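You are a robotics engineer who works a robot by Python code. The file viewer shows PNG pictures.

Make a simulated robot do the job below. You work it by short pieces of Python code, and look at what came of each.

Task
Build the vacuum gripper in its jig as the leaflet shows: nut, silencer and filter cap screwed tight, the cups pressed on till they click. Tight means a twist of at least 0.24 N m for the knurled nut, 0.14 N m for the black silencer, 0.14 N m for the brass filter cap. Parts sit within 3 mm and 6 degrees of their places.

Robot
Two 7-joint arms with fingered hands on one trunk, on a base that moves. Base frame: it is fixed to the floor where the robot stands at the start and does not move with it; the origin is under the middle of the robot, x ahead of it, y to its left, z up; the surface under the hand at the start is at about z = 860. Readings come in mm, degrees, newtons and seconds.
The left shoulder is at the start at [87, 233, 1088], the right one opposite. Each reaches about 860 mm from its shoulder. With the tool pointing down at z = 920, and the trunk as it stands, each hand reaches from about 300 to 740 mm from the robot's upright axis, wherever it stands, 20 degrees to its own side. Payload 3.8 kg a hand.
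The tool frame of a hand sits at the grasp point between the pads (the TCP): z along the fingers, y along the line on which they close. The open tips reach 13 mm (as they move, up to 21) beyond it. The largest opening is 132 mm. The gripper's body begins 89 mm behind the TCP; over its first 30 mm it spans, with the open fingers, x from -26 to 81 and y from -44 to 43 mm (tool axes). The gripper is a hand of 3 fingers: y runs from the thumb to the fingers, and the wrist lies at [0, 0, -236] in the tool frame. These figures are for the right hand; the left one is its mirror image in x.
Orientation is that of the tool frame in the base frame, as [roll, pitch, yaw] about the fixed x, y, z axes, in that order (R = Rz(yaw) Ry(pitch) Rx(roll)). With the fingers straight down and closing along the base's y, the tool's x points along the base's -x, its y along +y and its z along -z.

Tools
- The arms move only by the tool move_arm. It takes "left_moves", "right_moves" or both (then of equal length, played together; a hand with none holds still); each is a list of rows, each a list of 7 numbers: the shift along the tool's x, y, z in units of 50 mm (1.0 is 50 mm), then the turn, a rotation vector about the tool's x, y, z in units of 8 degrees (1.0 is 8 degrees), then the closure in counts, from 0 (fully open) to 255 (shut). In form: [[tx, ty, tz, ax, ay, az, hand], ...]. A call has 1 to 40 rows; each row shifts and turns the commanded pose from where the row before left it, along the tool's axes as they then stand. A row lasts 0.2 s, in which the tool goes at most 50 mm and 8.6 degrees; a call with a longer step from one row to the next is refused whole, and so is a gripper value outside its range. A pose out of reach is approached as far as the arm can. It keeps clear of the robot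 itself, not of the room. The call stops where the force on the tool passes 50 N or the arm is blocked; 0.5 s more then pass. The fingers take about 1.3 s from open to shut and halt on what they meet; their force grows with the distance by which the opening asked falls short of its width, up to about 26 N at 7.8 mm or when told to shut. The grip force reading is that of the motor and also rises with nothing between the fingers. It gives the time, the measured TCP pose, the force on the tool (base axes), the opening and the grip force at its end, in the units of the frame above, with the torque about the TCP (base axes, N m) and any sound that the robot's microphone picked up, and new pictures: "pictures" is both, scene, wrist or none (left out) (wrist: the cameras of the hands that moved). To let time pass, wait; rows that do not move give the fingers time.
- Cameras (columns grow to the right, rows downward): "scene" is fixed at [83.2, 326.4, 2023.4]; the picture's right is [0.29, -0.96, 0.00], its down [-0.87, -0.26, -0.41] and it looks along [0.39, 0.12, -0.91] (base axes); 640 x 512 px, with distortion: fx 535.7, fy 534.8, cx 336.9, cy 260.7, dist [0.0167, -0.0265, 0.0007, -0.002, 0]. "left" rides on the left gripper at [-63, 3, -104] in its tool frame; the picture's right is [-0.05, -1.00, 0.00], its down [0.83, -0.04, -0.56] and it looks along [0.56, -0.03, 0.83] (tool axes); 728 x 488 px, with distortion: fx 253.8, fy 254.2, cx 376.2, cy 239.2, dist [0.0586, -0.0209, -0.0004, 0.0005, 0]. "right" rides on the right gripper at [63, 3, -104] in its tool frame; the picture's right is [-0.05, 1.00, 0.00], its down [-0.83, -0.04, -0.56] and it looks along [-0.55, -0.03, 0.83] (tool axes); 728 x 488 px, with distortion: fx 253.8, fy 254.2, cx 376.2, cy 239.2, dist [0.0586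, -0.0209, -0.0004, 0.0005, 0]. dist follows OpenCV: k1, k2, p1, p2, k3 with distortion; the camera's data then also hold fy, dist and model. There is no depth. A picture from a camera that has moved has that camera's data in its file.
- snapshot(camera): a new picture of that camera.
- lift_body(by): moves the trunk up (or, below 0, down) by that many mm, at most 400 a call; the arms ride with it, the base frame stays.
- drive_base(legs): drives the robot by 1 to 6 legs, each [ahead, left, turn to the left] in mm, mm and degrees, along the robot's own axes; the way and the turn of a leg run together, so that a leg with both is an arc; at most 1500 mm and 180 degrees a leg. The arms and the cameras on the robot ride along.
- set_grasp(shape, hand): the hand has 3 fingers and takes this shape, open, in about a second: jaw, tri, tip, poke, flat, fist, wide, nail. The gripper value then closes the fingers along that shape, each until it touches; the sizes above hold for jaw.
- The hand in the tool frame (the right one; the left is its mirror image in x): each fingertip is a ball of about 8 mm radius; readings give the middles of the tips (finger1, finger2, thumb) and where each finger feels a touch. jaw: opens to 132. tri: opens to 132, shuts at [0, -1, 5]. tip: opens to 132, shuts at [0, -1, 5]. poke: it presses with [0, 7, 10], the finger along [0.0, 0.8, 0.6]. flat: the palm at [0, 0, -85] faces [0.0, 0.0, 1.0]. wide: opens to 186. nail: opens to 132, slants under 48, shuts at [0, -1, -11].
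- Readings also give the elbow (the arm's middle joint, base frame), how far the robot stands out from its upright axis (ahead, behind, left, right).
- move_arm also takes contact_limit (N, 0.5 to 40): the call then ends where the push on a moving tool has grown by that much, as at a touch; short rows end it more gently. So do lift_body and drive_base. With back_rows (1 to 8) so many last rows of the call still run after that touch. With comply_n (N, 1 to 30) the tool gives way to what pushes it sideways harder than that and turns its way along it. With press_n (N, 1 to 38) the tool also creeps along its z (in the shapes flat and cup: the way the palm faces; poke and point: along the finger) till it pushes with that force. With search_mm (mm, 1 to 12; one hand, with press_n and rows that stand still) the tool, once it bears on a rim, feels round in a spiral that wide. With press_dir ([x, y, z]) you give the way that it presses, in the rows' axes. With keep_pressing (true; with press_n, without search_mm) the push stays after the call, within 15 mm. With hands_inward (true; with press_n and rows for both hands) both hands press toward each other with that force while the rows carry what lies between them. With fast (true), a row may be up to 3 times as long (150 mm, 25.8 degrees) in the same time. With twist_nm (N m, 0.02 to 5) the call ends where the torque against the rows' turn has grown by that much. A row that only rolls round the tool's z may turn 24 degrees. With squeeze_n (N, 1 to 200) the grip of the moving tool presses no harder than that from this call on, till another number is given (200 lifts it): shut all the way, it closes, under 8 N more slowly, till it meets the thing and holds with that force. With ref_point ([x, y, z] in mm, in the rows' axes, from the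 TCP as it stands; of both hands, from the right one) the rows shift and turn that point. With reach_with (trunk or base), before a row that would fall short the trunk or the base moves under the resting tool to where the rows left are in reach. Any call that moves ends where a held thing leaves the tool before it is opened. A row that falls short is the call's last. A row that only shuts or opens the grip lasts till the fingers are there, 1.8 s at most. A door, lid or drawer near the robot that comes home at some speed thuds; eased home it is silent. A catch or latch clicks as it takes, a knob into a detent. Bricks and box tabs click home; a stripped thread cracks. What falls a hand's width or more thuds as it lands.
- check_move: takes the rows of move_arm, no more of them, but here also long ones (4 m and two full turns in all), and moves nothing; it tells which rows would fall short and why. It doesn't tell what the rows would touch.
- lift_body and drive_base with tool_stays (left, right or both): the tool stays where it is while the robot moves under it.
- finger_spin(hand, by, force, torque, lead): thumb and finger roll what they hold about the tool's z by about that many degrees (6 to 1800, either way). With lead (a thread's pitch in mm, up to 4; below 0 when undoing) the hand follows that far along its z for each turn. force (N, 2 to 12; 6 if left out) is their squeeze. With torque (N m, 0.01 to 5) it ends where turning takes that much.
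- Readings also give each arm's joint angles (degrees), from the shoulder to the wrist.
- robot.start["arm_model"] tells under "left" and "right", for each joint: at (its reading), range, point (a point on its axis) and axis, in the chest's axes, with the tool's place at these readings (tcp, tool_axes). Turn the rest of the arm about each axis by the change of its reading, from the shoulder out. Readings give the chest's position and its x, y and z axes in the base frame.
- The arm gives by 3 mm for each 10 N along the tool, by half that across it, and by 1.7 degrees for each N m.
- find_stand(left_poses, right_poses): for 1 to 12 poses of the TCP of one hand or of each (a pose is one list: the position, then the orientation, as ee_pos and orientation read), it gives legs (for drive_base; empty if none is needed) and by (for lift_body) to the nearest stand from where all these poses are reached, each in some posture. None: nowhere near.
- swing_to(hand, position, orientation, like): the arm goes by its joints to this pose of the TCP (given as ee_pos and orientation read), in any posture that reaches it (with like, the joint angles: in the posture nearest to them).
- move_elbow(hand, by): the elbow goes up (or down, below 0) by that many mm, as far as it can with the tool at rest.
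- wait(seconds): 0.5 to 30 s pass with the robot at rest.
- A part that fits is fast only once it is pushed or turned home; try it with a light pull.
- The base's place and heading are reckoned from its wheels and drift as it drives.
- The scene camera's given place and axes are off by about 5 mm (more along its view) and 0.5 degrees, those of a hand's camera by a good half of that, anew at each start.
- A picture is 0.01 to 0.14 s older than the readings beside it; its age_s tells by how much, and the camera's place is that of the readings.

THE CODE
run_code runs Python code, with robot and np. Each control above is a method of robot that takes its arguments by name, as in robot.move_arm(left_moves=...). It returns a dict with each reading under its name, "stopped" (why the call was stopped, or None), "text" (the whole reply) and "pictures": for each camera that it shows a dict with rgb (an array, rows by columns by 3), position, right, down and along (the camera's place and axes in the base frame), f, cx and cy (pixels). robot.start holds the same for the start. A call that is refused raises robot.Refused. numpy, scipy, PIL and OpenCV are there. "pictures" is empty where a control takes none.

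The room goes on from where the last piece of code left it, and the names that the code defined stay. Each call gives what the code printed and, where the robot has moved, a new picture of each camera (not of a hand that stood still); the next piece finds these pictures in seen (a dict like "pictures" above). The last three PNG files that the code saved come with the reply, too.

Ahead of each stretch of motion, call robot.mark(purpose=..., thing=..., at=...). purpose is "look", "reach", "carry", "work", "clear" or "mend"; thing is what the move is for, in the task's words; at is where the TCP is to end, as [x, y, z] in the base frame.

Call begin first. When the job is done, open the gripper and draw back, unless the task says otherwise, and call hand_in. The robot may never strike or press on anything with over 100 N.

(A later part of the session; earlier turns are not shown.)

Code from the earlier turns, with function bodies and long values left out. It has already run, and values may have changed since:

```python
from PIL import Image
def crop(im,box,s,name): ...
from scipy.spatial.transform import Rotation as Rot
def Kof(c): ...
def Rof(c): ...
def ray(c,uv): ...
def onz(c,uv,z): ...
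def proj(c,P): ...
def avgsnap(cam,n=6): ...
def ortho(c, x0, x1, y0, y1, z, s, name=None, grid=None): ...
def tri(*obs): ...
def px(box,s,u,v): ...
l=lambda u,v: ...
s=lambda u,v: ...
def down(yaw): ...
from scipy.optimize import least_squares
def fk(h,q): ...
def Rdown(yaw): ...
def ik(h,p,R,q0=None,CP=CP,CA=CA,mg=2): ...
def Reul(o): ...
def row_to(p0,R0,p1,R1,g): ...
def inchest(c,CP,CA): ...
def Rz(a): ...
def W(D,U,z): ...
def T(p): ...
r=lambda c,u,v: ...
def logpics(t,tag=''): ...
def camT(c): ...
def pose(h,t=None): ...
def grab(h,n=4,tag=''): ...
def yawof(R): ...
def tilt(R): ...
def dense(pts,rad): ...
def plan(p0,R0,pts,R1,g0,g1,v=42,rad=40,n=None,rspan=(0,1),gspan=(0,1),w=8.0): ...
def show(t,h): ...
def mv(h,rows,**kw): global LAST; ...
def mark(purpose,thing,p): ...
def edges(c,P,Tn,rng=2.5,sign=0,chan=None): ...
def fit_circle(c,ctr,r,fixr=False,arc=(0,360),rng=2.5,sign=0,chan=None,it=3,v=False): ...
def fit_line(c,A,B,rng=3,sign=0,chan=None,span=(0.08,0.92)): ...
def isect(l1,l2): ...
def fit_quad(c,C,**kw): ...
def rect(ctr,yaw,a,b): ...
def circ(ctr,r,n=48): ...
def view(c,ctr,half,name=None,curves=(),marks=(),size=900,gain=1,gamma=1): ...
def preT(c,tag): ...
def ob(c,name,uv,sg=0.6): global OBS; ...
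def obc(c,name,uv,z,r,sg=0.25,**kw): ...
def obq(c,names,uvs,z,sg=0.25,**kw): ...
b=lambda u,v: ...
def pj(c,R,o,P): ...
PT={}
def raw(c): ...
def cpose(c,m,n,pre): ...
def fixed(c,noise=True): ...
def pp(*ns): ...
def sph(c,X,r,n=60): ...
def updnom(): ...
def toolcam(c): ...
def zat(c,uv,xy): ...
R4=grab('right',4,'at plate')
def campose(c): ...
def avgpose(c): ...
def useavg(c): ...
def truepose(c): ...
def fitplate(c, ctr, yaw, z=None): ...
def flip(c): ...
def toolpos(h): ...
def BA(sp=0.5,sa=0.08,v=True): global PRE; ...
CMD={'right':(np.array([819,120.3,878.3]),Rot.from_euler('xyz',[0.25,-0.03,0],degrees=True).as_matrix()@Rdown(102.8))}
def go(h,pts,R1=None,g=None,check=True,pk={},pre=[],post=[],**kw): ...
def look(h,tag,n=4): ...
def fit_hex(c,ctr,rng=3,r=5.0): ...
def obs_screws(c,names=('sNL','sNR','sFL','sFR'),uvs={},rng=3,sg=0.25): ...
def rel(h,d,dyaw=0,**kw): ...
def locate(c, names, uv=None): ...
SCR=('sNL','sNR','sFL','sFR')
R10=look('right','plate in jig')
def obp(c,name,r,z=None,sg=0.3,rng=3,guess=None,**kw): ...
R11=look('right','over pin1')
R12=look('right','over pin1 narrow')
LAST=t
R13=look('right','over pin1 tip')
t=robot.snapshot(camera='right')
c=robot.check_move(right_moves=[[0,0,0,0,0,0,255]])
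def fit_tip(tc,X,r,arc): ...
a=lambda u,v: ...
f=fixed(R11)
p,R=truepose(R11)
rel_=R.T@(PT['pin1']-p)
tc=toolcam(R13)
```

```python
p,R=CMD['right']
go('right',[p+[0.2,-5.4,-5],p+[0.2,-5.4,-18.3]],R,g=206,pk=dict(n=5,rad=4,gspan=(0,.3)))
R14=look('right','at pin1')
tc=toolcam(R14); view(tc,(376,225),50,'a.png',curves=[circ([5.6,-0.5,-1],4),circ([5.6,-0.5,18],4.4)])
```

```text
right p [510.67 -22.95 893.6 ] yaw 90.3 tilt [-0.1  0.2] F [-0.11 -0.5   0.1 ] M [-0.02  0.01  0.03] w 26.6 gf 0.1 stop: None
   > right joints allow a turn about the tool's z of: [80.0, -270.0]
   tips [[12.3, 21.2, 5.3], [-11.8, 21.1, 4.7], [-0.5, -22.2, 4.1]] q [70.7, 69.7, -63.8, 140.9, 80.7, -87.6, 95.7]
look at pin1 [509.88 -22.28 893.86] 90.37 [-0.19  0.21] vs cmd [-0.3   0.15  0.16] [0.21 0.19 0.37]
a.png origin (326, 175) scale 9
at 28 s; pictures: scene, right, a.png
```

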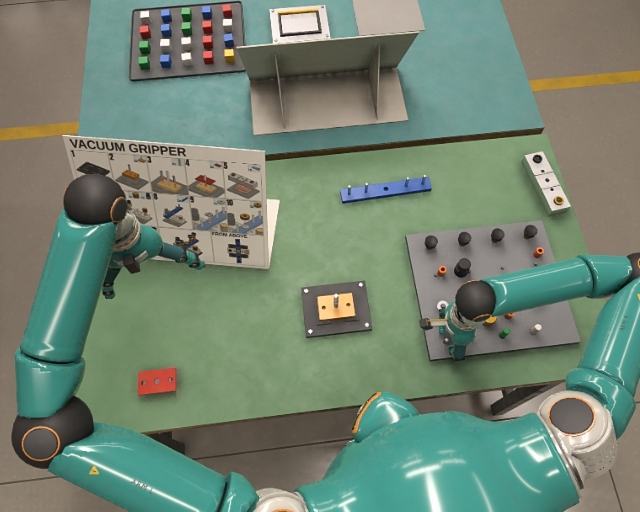

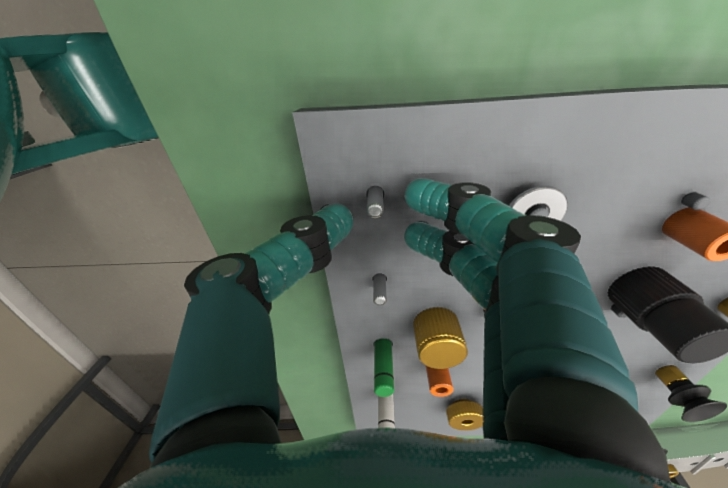

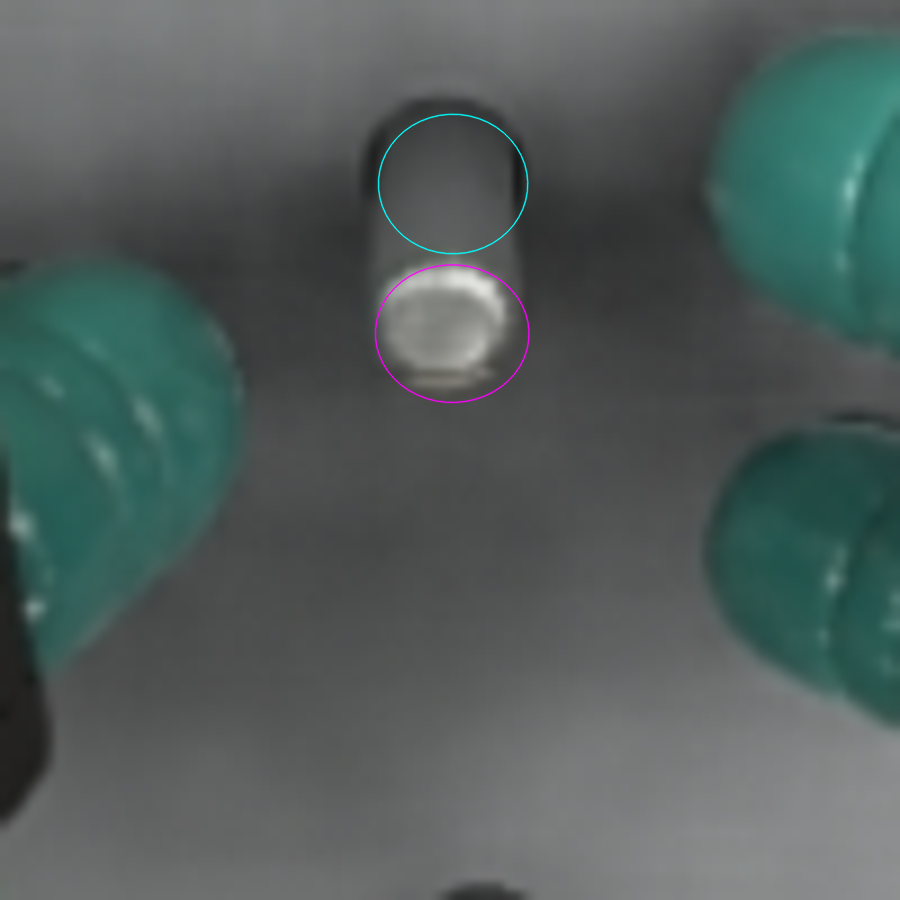

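```python
mv('right',[[0,0,0,0,0,0,255]],squeeze_n=12)
R15=look('right','pin1 gripped')
tc=toolcam(R15); view(tc,(376,225),50,'a.png',curves=[circ([6.1,-0.9,-1],4),circ([6.1,-0.9,18],4.4)])
```

```text
right p [510.72 -23.08 893.8 ] yaw 90.3 tilt [-0.1  0.2] F [-0.02 -0.54  0.5 ] M [-0.02 -0.02  0.03] w 0.1 gf 11.8 stop: None
   > right_touch: [[9.6, 3.6, 5.5], -, [4.3, -2.7, 3.9]]
   > right joints allow a turn about the tool's z of: [80.0, -270.0]
   tips [[11.5, 9.3, 6.1], [-12.1, 2.3, 2.8], [-0.3, -8.2, 2.9]] q [70.7, 69.8, -63.8, 141.0, 80.7, -87.6, 95.7]
look pin1 gripped [509.93 -22.35 894.06] 90.37 [-0.17  0.21] vs cmd [-0.26  0.09  0.36] [0.21 0.17 0.37]
a.png origin (326, 175) scale 9
at 30 s; pictures: scene, right, a.png
```

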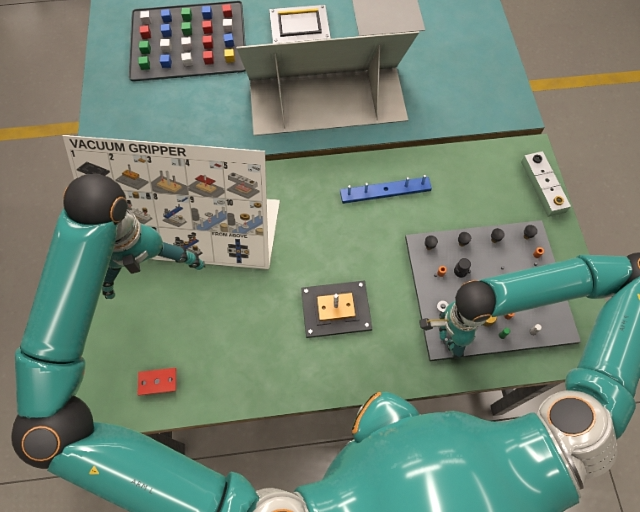

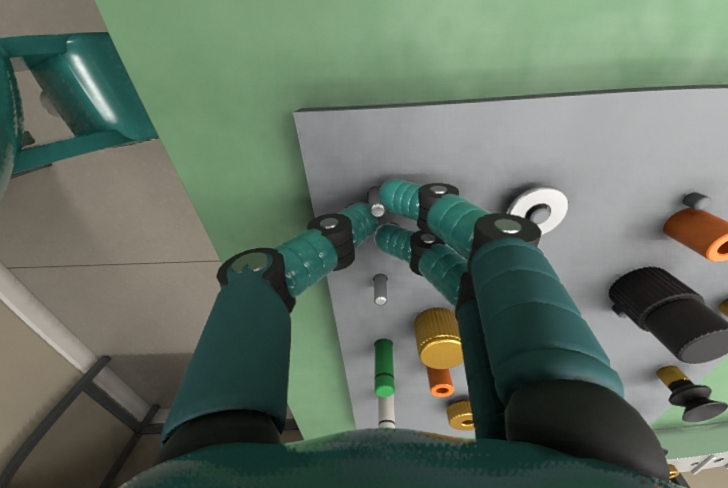

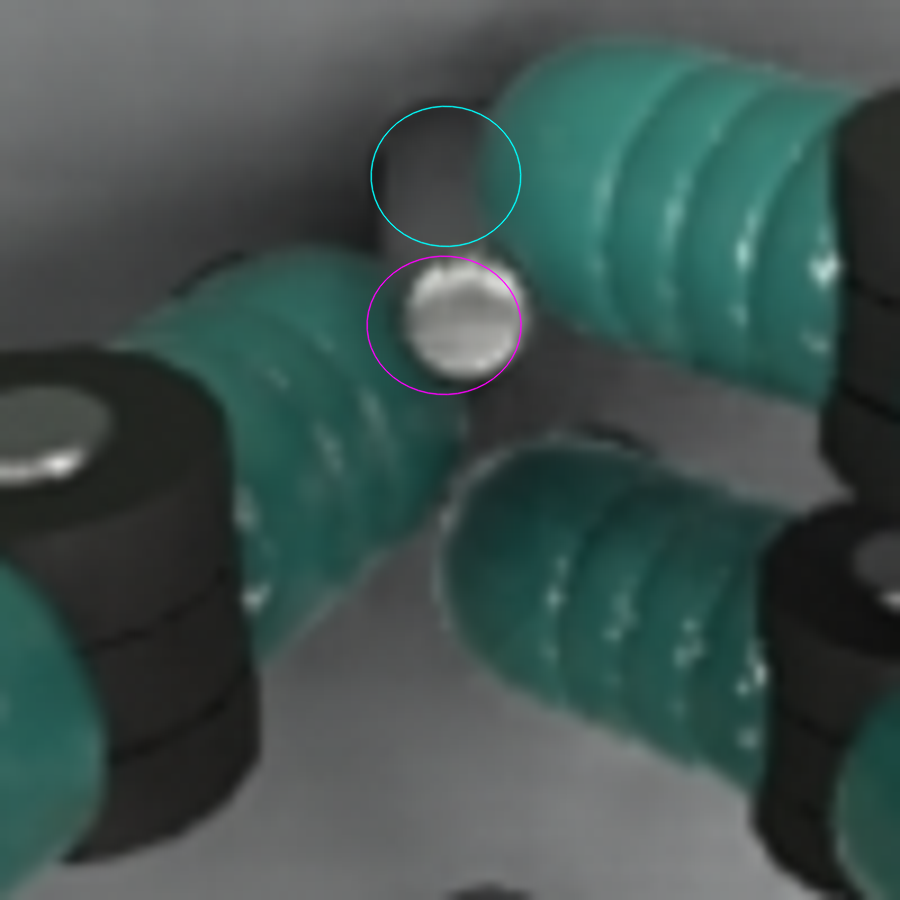

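```python
f=fixed(R10); zP=PT['sFR'][2]+11.05
JC=np.mean([PT[k] for k in SCR],0); print(JC,zP)
HL=fit_circle(f,[619.4,242,zP],4.45,v=True)[0]; HR=fit_circle(f,[619.4,186,zP],4.45,v=True)[0]; SD=fit_circle(f,[619.4,214,zP+67],4,v=True)[0]
PC=fit_quad(f,rect([619.4,214,zP],0.2,56,80),chan=(1,0,-.3)); print(PC,np.linalg.norm(PC-np.roll(PC,1,0),axis=1))
p,R=CMD['right']; Rt=Rdown(70); tg=HR-Rt@np.array([6.9,0.3,0]); tg[2]=zP+37
mark('carry','dowel pin',[tg[0],tg[1],zP+20])
rows=plan(p,R,[p+[0,0,16]],R,255,255,n=4); CMD['right']=(p+[0,0,16],R)
go('right',[p+[0,0,45],[tg[0],tg[1]-10,940],tg],Rt,pre=rows,pk=dict(v=38,rad=25,rspan=(.1,.9)))
R16=look('right','pin1 over hole')
tc=toolcam(R16); view(tc,(376,215),50,'a.png',curves=[circ([6.9,0.3,-0.5],3),circ([6.9,0.3,29],4)])
```

```text
[619.69 213.69 873.35] 884.4742560555999
circle [619.09 241.89 884.47] r 4.58 rms 0.04 48
circle [619.31 185.89 884.47] r 4.46 rms 0.08 48
circle [619.3  213.92 951.47] r 4.04 rms 0.07 48
[[591.43 173.79 884.47]
 [647.33 174.09 884.47]
 [647.04 253.93 884.47]
 [591.33 253.82 884.47]] [80.03 55.9  79.84 55.71]
right p [620.1  176.63 922.1 ] yaw 70.2 tilt [-0.35 -0.09] F [-0.34  0.7  -0.3 ] M [-0.02 -0.    0.01] w 0.0 gf 5.9 stop: None
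   > right_touch: [[9.9, 4.1, 5.5], -, [4.2, -3.2, 3.6]]
   > right joints allow a turn about the tool's z of: [60.0, -280.0]
   tips [[11.5, 9.3, 6.1], [-12.1, 2.3, 2.8], [0.1, -7.7, 3.4]] q [89.5, 34.0, -67.2, 97.1, 83.9, -93.8, 110.0]
look pin1 over hole [619.5  177.49 921.7 ] 70.23 [-0.33 -0.1 ] vs cmd [ 2.83 -2.02  0.23] [-0.1   0.33  0.23]
a.png origin (326, 165) scale 9
at 33 s; pictures: scene, right, a.png
```

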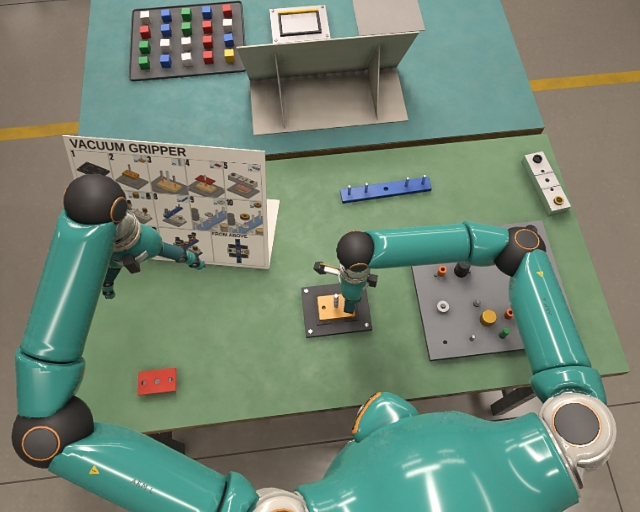

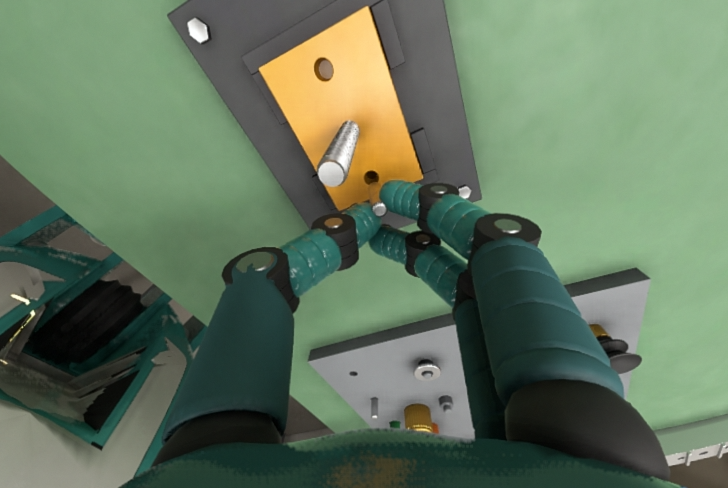

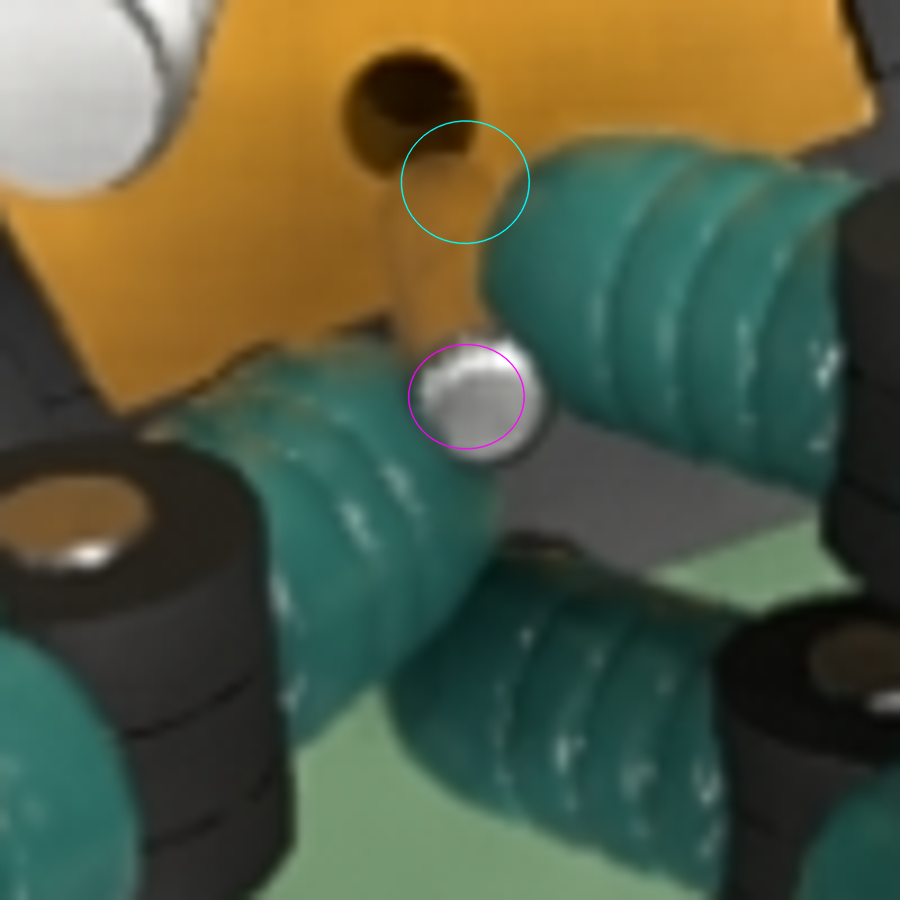

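```python
R16=look('right','pin1 over hole',10); tc=toolcam(R16)
I=view(tc,(376,195),28,size=1100).astype(float); g=I[...,0]-I[...,2]; b_=I[...,2]
Image.fromarray(np.hstack([np.clip((I-[100,60,10])*[3.5,4,5],0,255)]).astype(np.uint8)).save('a.png')
a=lambda u,v:px((326,165),9,u,v)
print('top',onz(tc,[a(482,402)],-0.5))
for z in (22,24,26,28,30): print(z,onz(tc,[a(440,152)],z)-[4,0,0], onz(tc,[a(383,215)],z)+[0,4,0])
f=fixed(R4); h0=PT['hL']
view(f,h0,18,'b.png',curves=[circ(h0,4.5),circ(h0-[0,0,8],4.3),circ(h0-[0,0,10],4.3),circ(h0-[0,0,14],4.3)],gain=1.5)
```

```text
look pin1 over hole [619.5  177.49 921.7 ] 70.23 [-0.33 -0.1 ] vs cmd [ 2.83 -2.02  0.23] [-0.1   0.33  0.23]
top [ 6.57  1.12 -0.5 ]
22 [ 7.61 -0.97 22.  ] [ 7.87 -0.57 22.  ]
24 [ 6.85 -1.02 24.  ] [ 7.05 -0.68 24.  ]
26 [ 6.1  -1.07 26.  ] [ 6.24 -0.79 26.  ]
28 [ 5.34 -1.12 28.  ] [ 5.42 -0.9  28.  ]
30 [ 4.58 -1.18 30.  ] [ 4.61 -1.01 30.  ]
b.png origin (355, 136) scale 25
at 33 s; pictures: a.png, b.png
```

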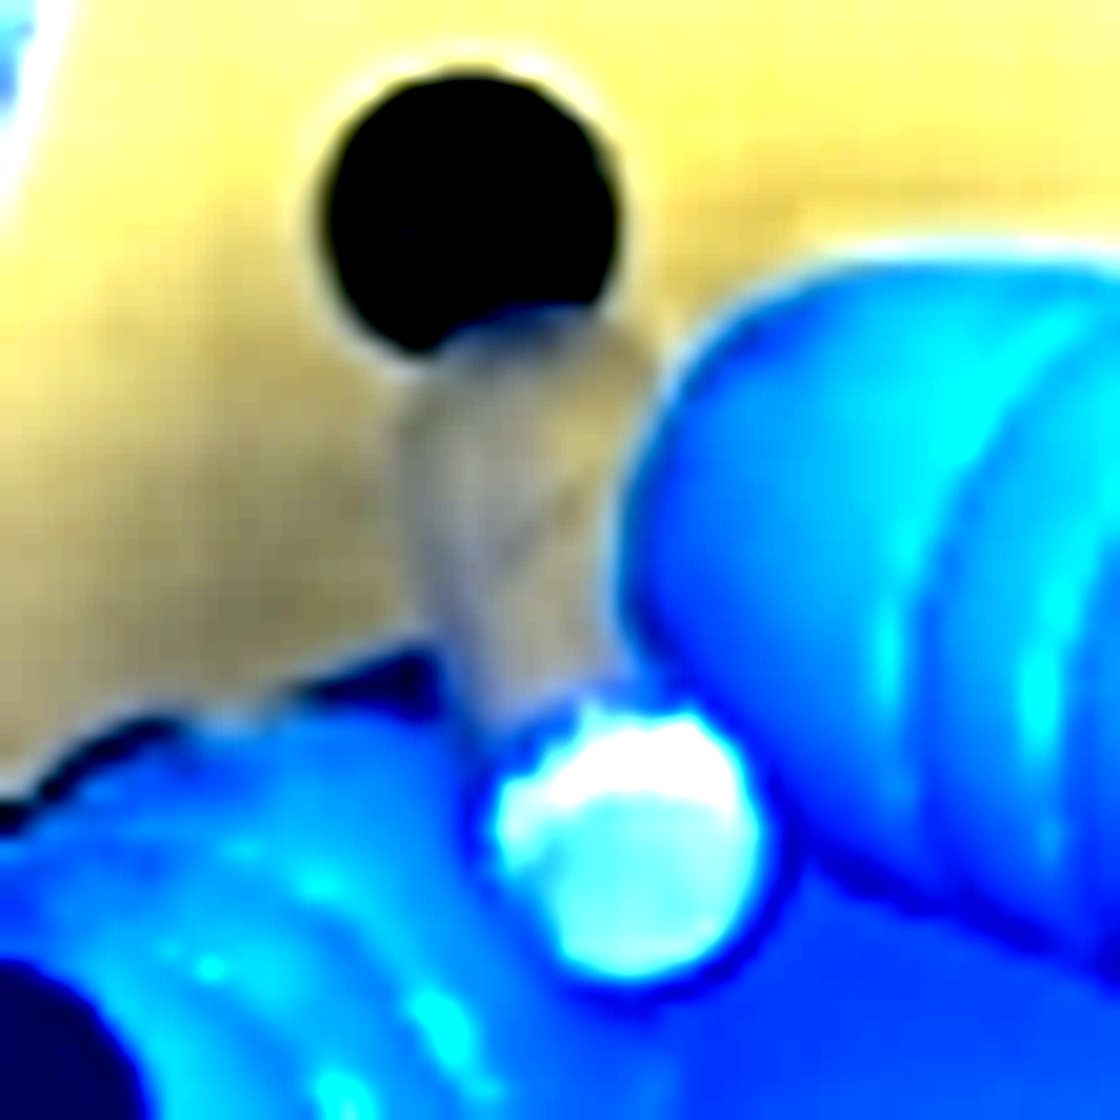

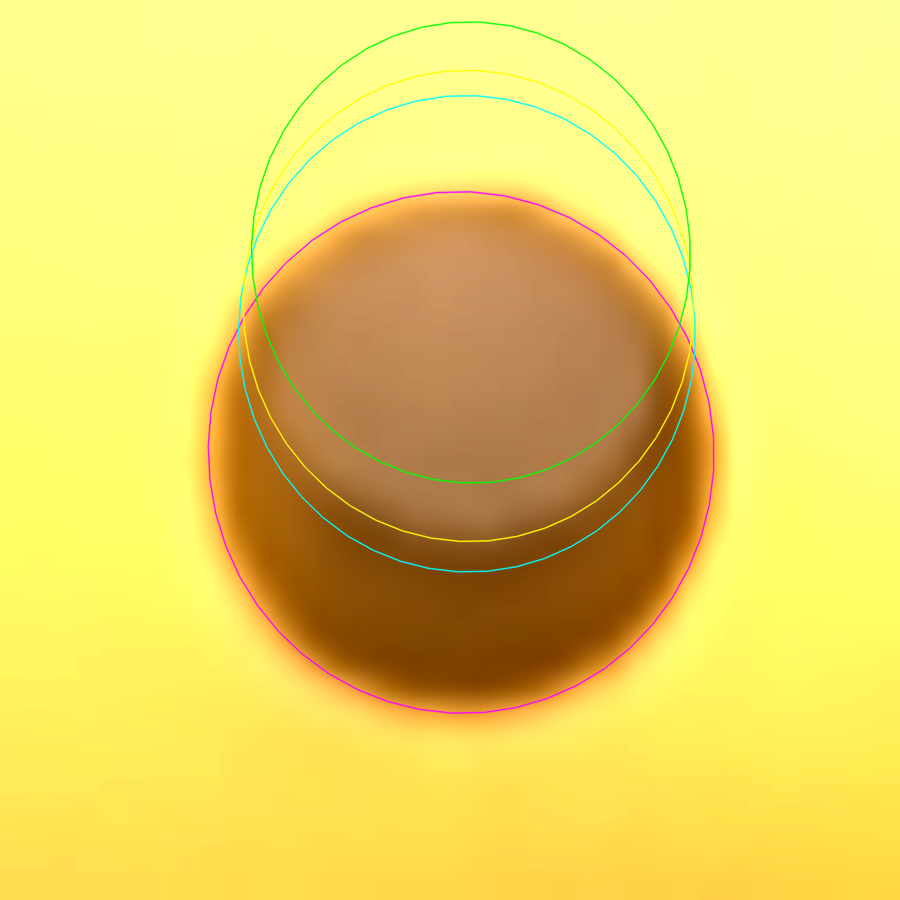

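```python
PT['jHL'],PT['jHR'],PT['jSD']=HL,HR,SD
def loc_plate(c,hl=True,hr=False,sd=True,screws=()):
    c['n']=np.zeros(6); names=[]
    for k in range(2):
        names=[]
        if hl: obp(c,'jHL',4.5,rng=6 if k==0 else 2,sg=.2,chan=(1,.5,0),sign=1); names.append('jHL')
        if hr: obp(c,'jHR',4.45,rng=6 if k==0 else 2,sg=.2,chan=(1,.5,0),sign=1); names.append('jHR')
        if sd and k: obp(c,'jSD',4.0,rng=3,sg=.4); names.append('jSD')
        if screws and k: obs_screws(c,screws); names+=list(screws)
        locate(c,names)
    return truepose(c)
p,R=loc_plate(R16,screws=('sNL',)); print(p,yawof(R),tilt(R))
f=fixed(R16); print(fit_circle(f,HR,4.45,fixr=True,arc=(-20,200),v=True)[0]-HR)
foot=np.array([5.4,-1.1,29.]); print('foot',p+R@foot-HR)
def align(a,b,frac=1):
    a=a/np.linalg.norm(a); b=b/np.linalg.norm(b); v=np.cross(a,b); s=np.linalg.norm(v)
    return Rot.from_rotvec(v/max(s,1e-12)*np.arctan2(s,a@b)*frac).as_matrix()
def servo(h,p,R,pt,target,dR=np.eye(3),**kw):
    # move so that tool point pt goes to target, turning by dR; p,R = true pose now
    pn=np.array(target,float)-dR@R@pt; pc,Rc=CMD[h]
    return go(h,[pc+pn-p],dR@Rc,**kw)
dR=align(R@np.array([-1.2,-2.2,29.5]),np.array([0,0,-1.]),0.8)
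servo('right',p,R,foot,HR+[0,0,2.5],dR,pk=dict(n=4))
R17=look('right','pin1 low',8); p,R=loc_plate(R17,screws=('sNL',)); print('foot',p+R@foot-HR)
view(toolcam(R17),(376,195),28,'a.png',size=1100,gain=1.3)
```

```text
pin1 over hole jHL [619.81 241.75 884.47] d [ 0.72 -0.14  0.  ] r 3.43 rms 0.07
n [-0.62  0.12  0.11  0.01  0.03  0.  ] res [-0.16  0.04]
pin1 over hole jHL [618.02 242.27 884.47] d [-1.07  0.38  0.  ] r 5.49 rms 0.10
pin1 over hole jSD [618.13 214.26 951.47] d [-1.16  0.34  0.  ] r 3.98 rms 0.10
pin1 over hole sNL [-0.97  0.08  0.  ] r 4.74 rms 0.09
n [ 0.59 -0.22  0.44  0.01  0.05 -0.04] res [ 0.31  1.24  0.61 -0.76 -0.75 -0.8 ]
[619.94 177.31 922.16] 70.18323374417506 [-0.38 -0.09]
circle [619.34 185.93 884.47] r 4.45 rms 0.04 48
[0.02 0.04 0.  ]
foot [ 1.23 -3.17  8.67]
right p [614.61 180.52 916.1 ] yaw 70.1 tilt [3.78 0.44] F [-0.03 -0.31 -0.4 ] M [-0.01  0.02 -0.02] w 0.0 gf 4.8 stop: None
   > right_touch: [[9.3, 2.7, 4.7], -, [3.4, -3.3, 3.6]]
   > right joints allow a turn about the tool's z of: [60.0, -280.0]
   tips [[11.9, 7.1, 5.1], [-12.0, 3.7, 4.0], [0.1, -7.7, 3.4]] q [89.1, 34.1, -68.5, 101.3, 79.4, -92.5, 113.9]
look pin1 low [614.09 181.09 915.64] 70.15 [3.75 0.54] vs cmd [ 0.75 -1.25  0.51] [-0.13  0.39  0.09]
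pin1 low jHL [618.87 241.71 884.47] d [-0.21 -0.18  0.  ] r 3.48 rms 0.06
n [ 0.19  0.16 -0.01  0.01 -0.01 -0.  ] res [ 0.03 -0.05]
pin1 low jHL [618.59 242.08 884.47] d [-0.49  0.19  0.  ] r 5.54 rms 0.11
pin1 low jSD [618.46 213.91 951.47] d [-0.84 -0.01  0.  ] r 4.02 rms 0.04
pin1 low sNL [-0.38  0.18  0.  ] r 4.76 rms 0.07
n [ 0.92  0.08 -0.14 -0.01  0.08  0.05] res [ 0.03  0.71  1.08 -1.32 -0.8   0.23]
foot [-1.75  0.96  2.22]
a.png origin (348, 167) scale 20
at 34 s; pictures: scene, right, a.png
```

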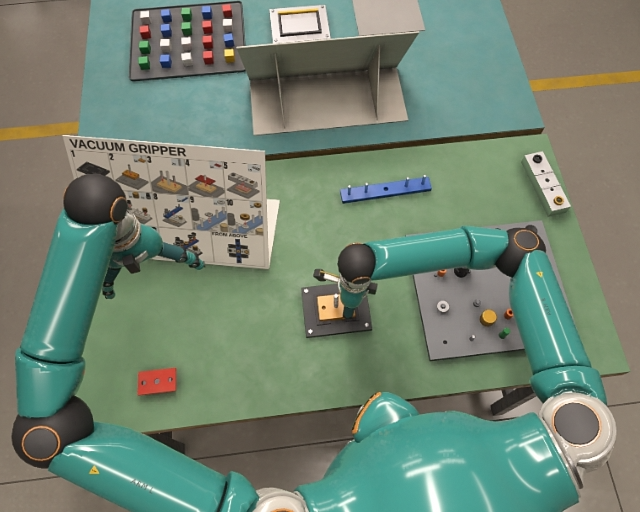

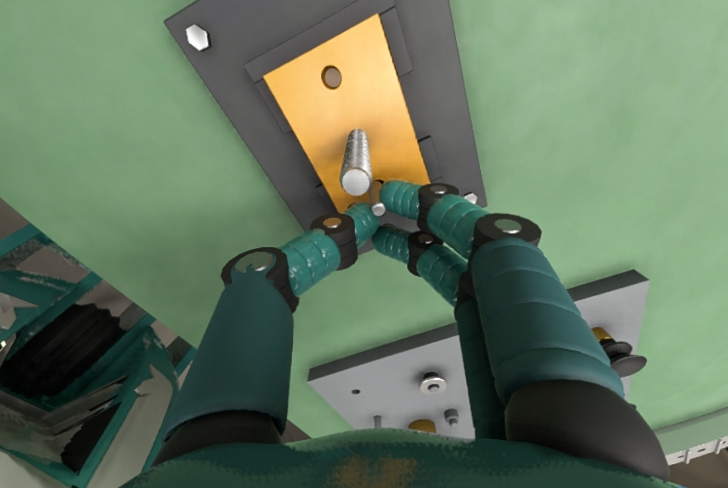

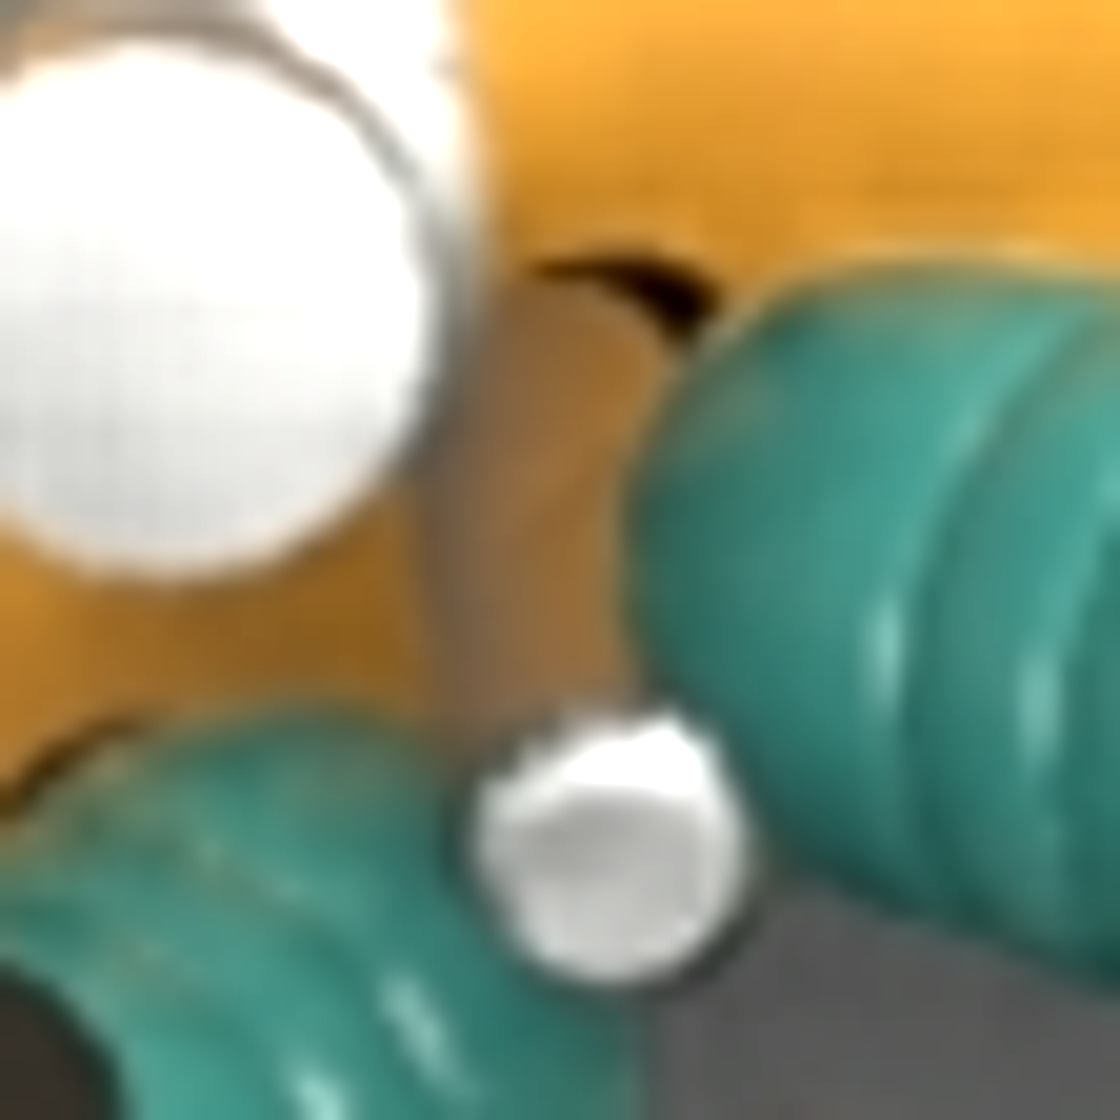

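```python
def loc_plate(c,hl=True,hr=False,sd=True,screws=()):
    c['n']=np.zeros(6); names=[]
    for k in range(2):
        names=[]
        if hl: obp(c,'jHL',4.5,rng=6 if k==0 else 2,sg=.2,chan=(1,.5,0),sign=-1); names.append('jHL')
        if hr: obp(c,'jHR',4.45,rng=6 if k==0 else 2,sg=.2,chan=(1,.5,0),sign=-1); names.append('jHR')
        if sd and k: obp(c,'jSD',4.0,rng=3,sg=.4); names.append('jSD')
        if screws and k: obs_screws(c,screws); names+=list(screws)
        locate(c,names)
    return truepose(c)
p,R=loc_plate(R17,screws=('sNL',))
tc=toolcam(R17); a=lambda u,v:px((348,167),20,u,v)
def circ3(c,uvs,z,r):
    Q=onz(c,uvs,z)[:,:2]; g=Q.mean(0)-[r*.7,0]
    s=least_squares(lambda x:np.linalg.norm(Q-x,axis=1)-r,g); return np.r_[s.x,z],s.fun
for z in (26.5,28): print(circ3(tc,[a(560,285),a(620,305),a(665,345),a(410,470)],z,4))
print('top',onz(tc,[a(612,865)],-0.5))
print('hole in tool',R.T@(HR-p))
hin=np.array([R.T@(q-p) for q in circ(HR,4.45)])
view(tc,(376,195),28,'a.png',size=1100,gain=1.3,curves=[hin,circ([5.9,-1.0,28],4)])
```

```text
pin1 low jHL [618.42 241.95 884.47] d [-0.67  0.05  0.  ] r 4.56 rms 0.08
n [ 0.59 -0.05 -0.05 -0.   -0.03 -0.  ] res [ 0.14 -0.05]
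pin1 low jHL [619.08 241.89 884.47] d [-0.01  0.    0.  ] r 4.56 rms 0.08
pin1 low jSD [618.89 213.7  951.47] d [-0.41 -0.21  0.  ] r 4.01 rms 0.04
pin1 low sNL [ 0.07 -0.07  0.  ] r 4.76 rms 0.07
n [ 0.92  0.06 -0.17 -0.01  0.09  0.03] res [-0.06  1.02  1.16 -1.43 -0.77 -0.06]
(array([ 6.31, -1.09, 26.5 ]), array([-0.  , -0.01,  0.02,  0.02]))
(array([ 5.76, -1.16, 28.  ]), array([-0.01,  0.  ,  0.06,  0.05]))
top [ 6.31  0.65 -0.5 ]
hole in tool [ 5.05  0.78 31.3 ]
a.png origin (348, 167) scale 20
at 34 s; pictures: a.png
```

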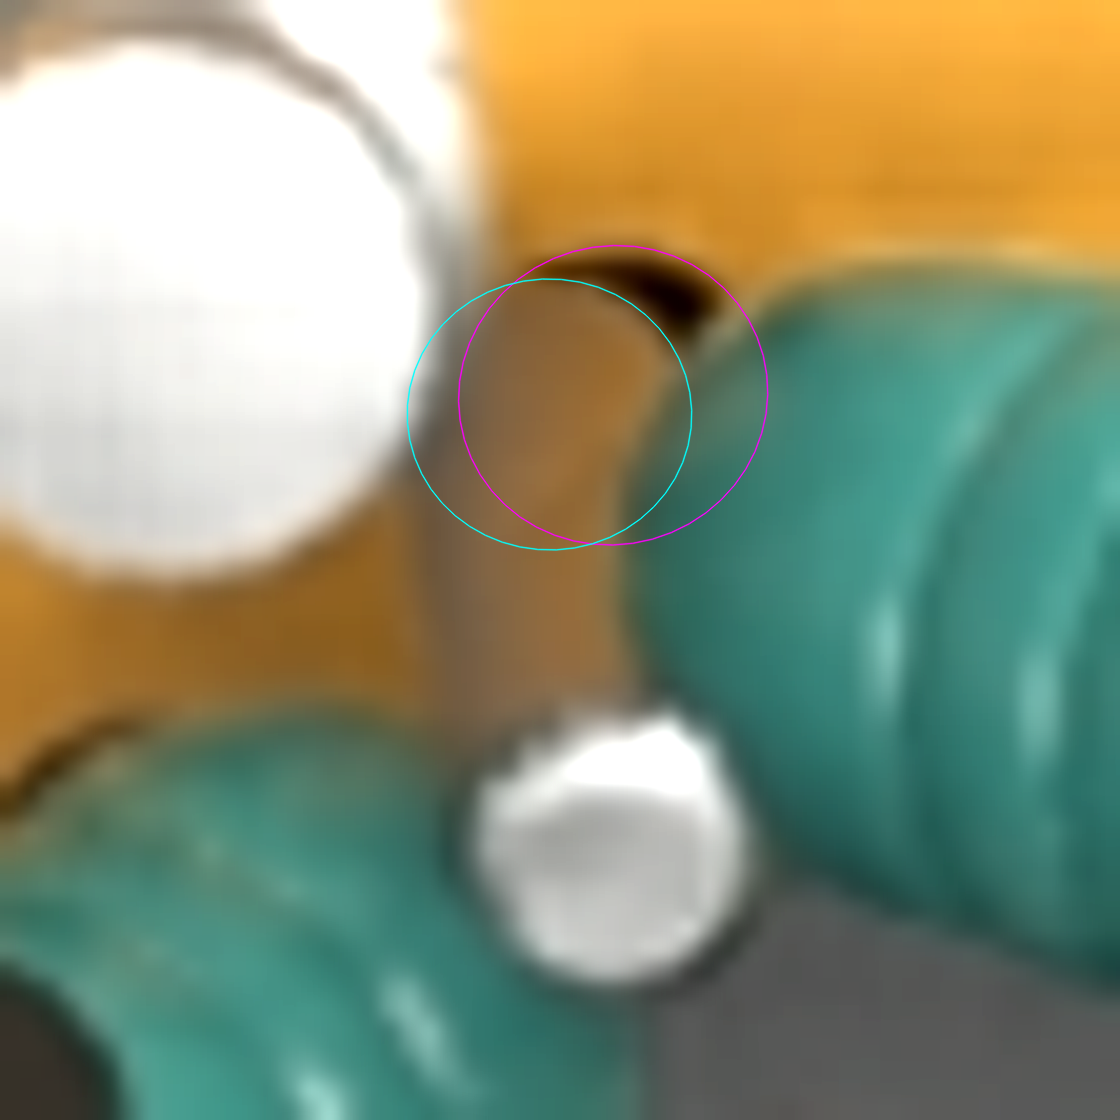

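```python
foot=np.array([6.0,-1.12,28.5]); print(p+R@foot-HR)
servo('right',p,R,foot,HR+[0,0,1.3],pk=dict(n=2))
R18=look('right','pin1 lower',6); p,R=loc_plate(R18,screws=('sNL',)); print('foot',p+R@foot-HR)
hin=np.array([R.T@(q-p) for q in circ(HR,4.45)])
view(toolcam(R18),(376,195),28,'a.png',size=1100,gain=1.3,curves=[hin,circ([5.9,-1.1,28],4)])
```

```text
[-1.64  1.51  2.71]
right p [617.34 179.51 913.1 ] yaw 70.1 tilt [3.81 0.53] F [-0.21 -0.23  0.4 ] M [ 0.01 -0.05  0.  ] w 0.0 gf 5.6 stop: None
   > right_touch: [[8.5, 3.2, 4.7], -, [4.9, -2.7, 4.8]]
   > right joints allow a turn about the tool's z of: [60.0, -280.0]
   tips [[11.9, 7.1, 5.1], [-12.0, 3.7, 4.0], [0.1, -7.7, 3.4]] q [88.9, 34.2, -68.6, 101.3, 79.2, -92.3, 113.7]
look pin1 lower [616.21 179.68 912.55] 70.14 [3.85 0.54] vs cmd [ 1.23 -1.15 -1.16] [-0.13  0.29  0.08]
pin1 lower jHL [619.47 241.59 884.47] d [ 0.38 -0.3   0.  ] r 4.53 rms 0.06
n [-0.34  0.26  0.04  0.01  0.01 -0.  ] res [-0.1  -0.01]
pin1 lower jHL [619.09 241.89 884.47] d [ 0.01 -0.    0.  ] r 4.53 rms 0.06
pin1 lower jSD [619.28 214.11 951.47] d [-0.02  0.19  0.  ] r 3.95 rms 0.05
pin1 lower sNL [ 0.37 -0.33  0.  ] r 4.72 rms 0.08
n [-0.16  0.25  0.85  0.02  0.07 -0.01] res [ 0.45  0.64  0.24 -0.5  -0.83 -0.23]
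foot [-0.53  0.4   0.61]
a.png origin (348, 167) scale 20
at 34 s; pictures: scene, a.png
```

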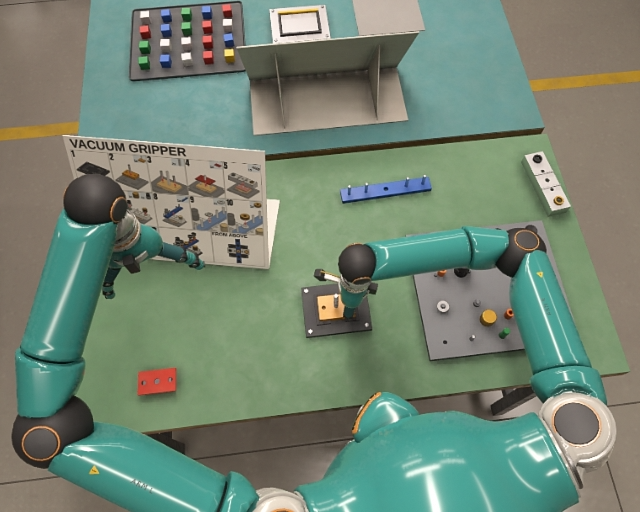

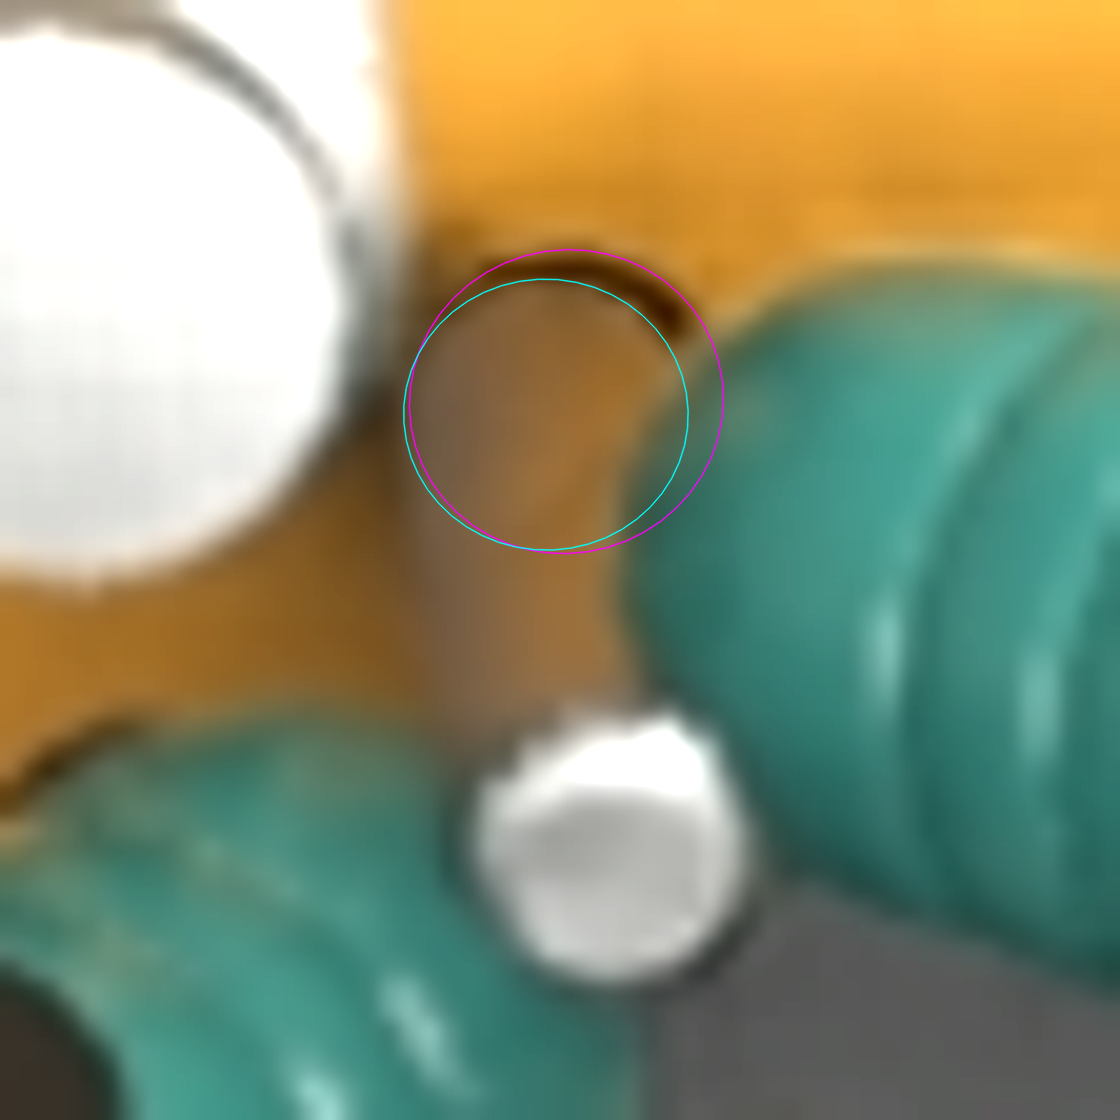

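```python
pc,Rc=CMD['right']
t=go('right',[pc+[0.5,-0.3,-0.8],pc+[0.5,-0.3,-13]],Rc,pk=dict(n=12,rad=.5),contact_limit=2.5)
R19=look('right','pin1 in',6); p,R=loc_plate(R19,screws=('sNL',)); print('foot',p+R@foot-HR)
hin=np.array([R.T@(q-p) for q in circ(HR,4.45)])
view(toolcam(R19),(376,195),28,'a.png',size=1100,gain=1.3,curves=[hin])
```

```text
right p [617.23 180.99 902.9 ] yaw 70.1 tilt [3.84 0.63] F [ 0.2  -0.53  0.5 ] M [-0.01 -0.01 -0.01] w 0.0 gf 7.4 stop: stopped in row 11 (right hand): the force on the tool changed by as much as was asked; the commanded pose now lies on the row's line, as far along as the tool got
   > right_touch: [[8.6, 3.4, 4.5], -, [3.5, -2.8, 4.2]]
   > right joints allow a turn about the tool's z of: [60.0, -280.0]
   > stopped in row 11 (right hand): the force on the tool changed by as much as was asked; the commanded pose now lies on the row's line, as far along as the tool got
   tips [[11.9, 7.1, 5.1], [-12.5, 2.8, 3.2], [0.1, -7.7, 3.4]] q [87.9, 33.9, -69.2, 101.1, 78.1, -91.6, 113.6]
   CMD reset
look pin1 in [616.17 180.88 902.38] 70.15 [3.85 0.67] vs cmd [-1.06 -0.11 -0.52] [ 0.04 -0.01  0.05]
pin1 in jHL [619.21 242.95 884.47] d [0.12 1.05 0.  ] r 4.55 rms 0.08
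n [-0.11 -0.96 -0.04 -0.04  0.    0.  ] res [0.06 0.17]
pin1 in jHL [619.08 241.9  884.47] d [-0.01  0.01  0.  ] r 4.55 rms 0.08
pin1 in jSD [619.17 213.85 951.47] d [-0.13 -0.06  0.  ] r 3.96 rms 0.04
pin1 in sNL [ 0.18 -0.21  0.  ] r 4.77 rms 0.08
n [ 0.08 -0.88  0.19 -0.04  0.08 -0.  ] res [ 0.54  1.12  0.29 -0.98 -0.84 -0.21]
foot [ -0.36   0.36 -10.14]
a.png origin (348, 167) scale 20
at 37 s; pictures: scene, right, a.png
```

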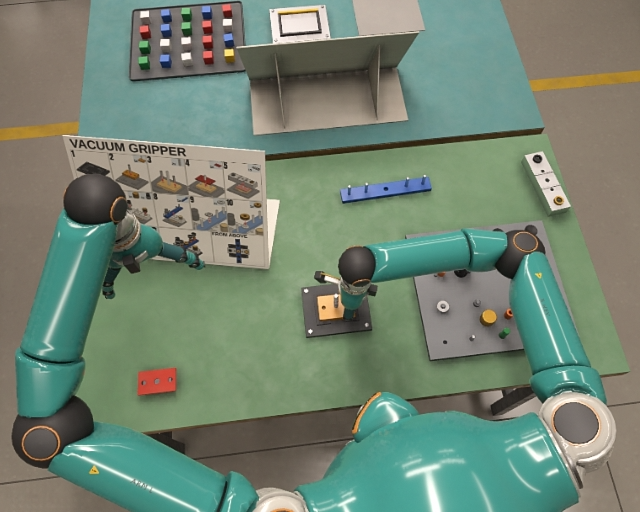

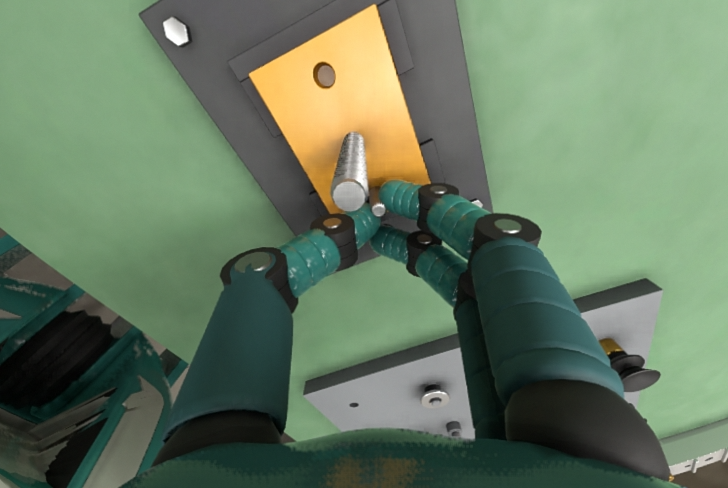

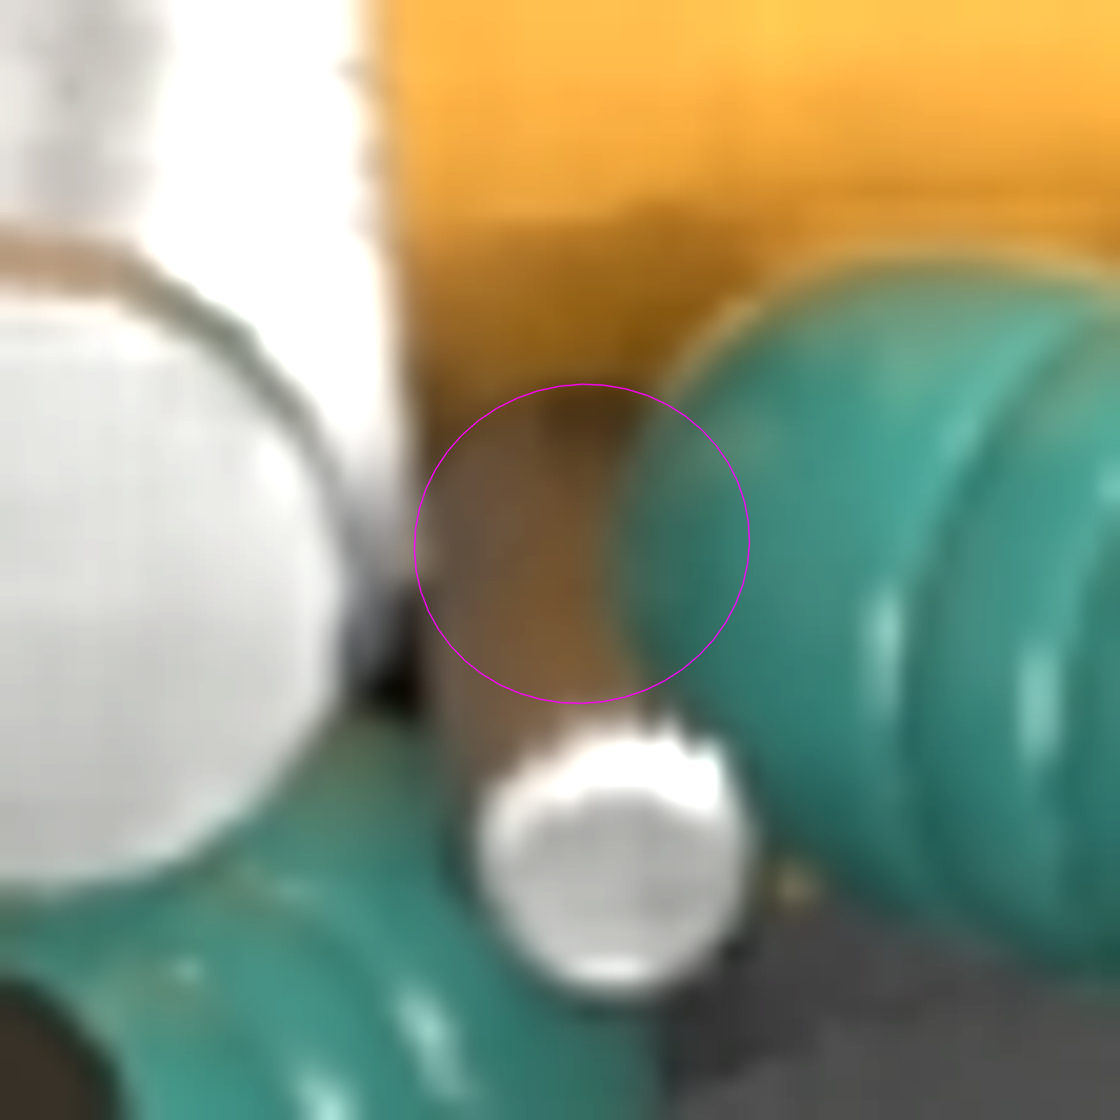

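```python
pc,Rc=CMD['right']; pc=avgpose(R19)[0]+[-0.8,0.8,0]; CMD['right']=(pc,Rc)
mark('clear','dowel pin',pc+[0,-5,30])
rows=[[0,0,0,0,0,0,212]]+plan(pc,Rc,[pc+[0,0,12]],Rc,212,206,n=1); 
g2=PT['pin2']+[-0.4,-6.6,-0.5]
CMD['right']=(pc+[0,0,12],Rc)
mark('reach','second dowel pin',g2)
go('right',[pc+[0,0,38],[g2[0],g2[1],935],g2],90,g=204,pre=rows,pk=dict(v=40,rad=25,rspan=(.1,.8)))
R20=look('right','at pin2')
p,R=avgpose(R20); tc=toolcam(R20); q=R.T@(PT['pin2']-p); print(q)
view(tc,(376,225),50,'a.png',curves=[circ([6.6,0.4,q[2]],3),circ([6.6,0.4,q[2]+19.2],4.6)])
```

```text
right p [512.02 -84.84 894.8 ] yaw 89.8 tilt [0.2 0.1] F [ 0.31 -0.03 -0.3 ] M [-0.02  0.02  0.01] w 27.2 gf 0.0 stop: None
   > right joints allow a turn about the tool's z of: [90.0, -250.0]
   tips [[12.2, 21.7, 4.3], [-12.0, 21.1, 5.3], [0.2, -21.6, 3.5]] q [52.3, 80.3, -45.4, 143.9, 81.2, -88.9, 84.6]
look at pin2 [510.41 -85.01 894.22] 89.83 [0.2  0.09] vs cmd [ 0.19 -1.    0.9 ] [ 0.09 -0.2  -0.17]
[7.6  0.19 0.41]
a.png origin (326, 175) scale 9
at 41 s; pictures: scene, right, a.png
```

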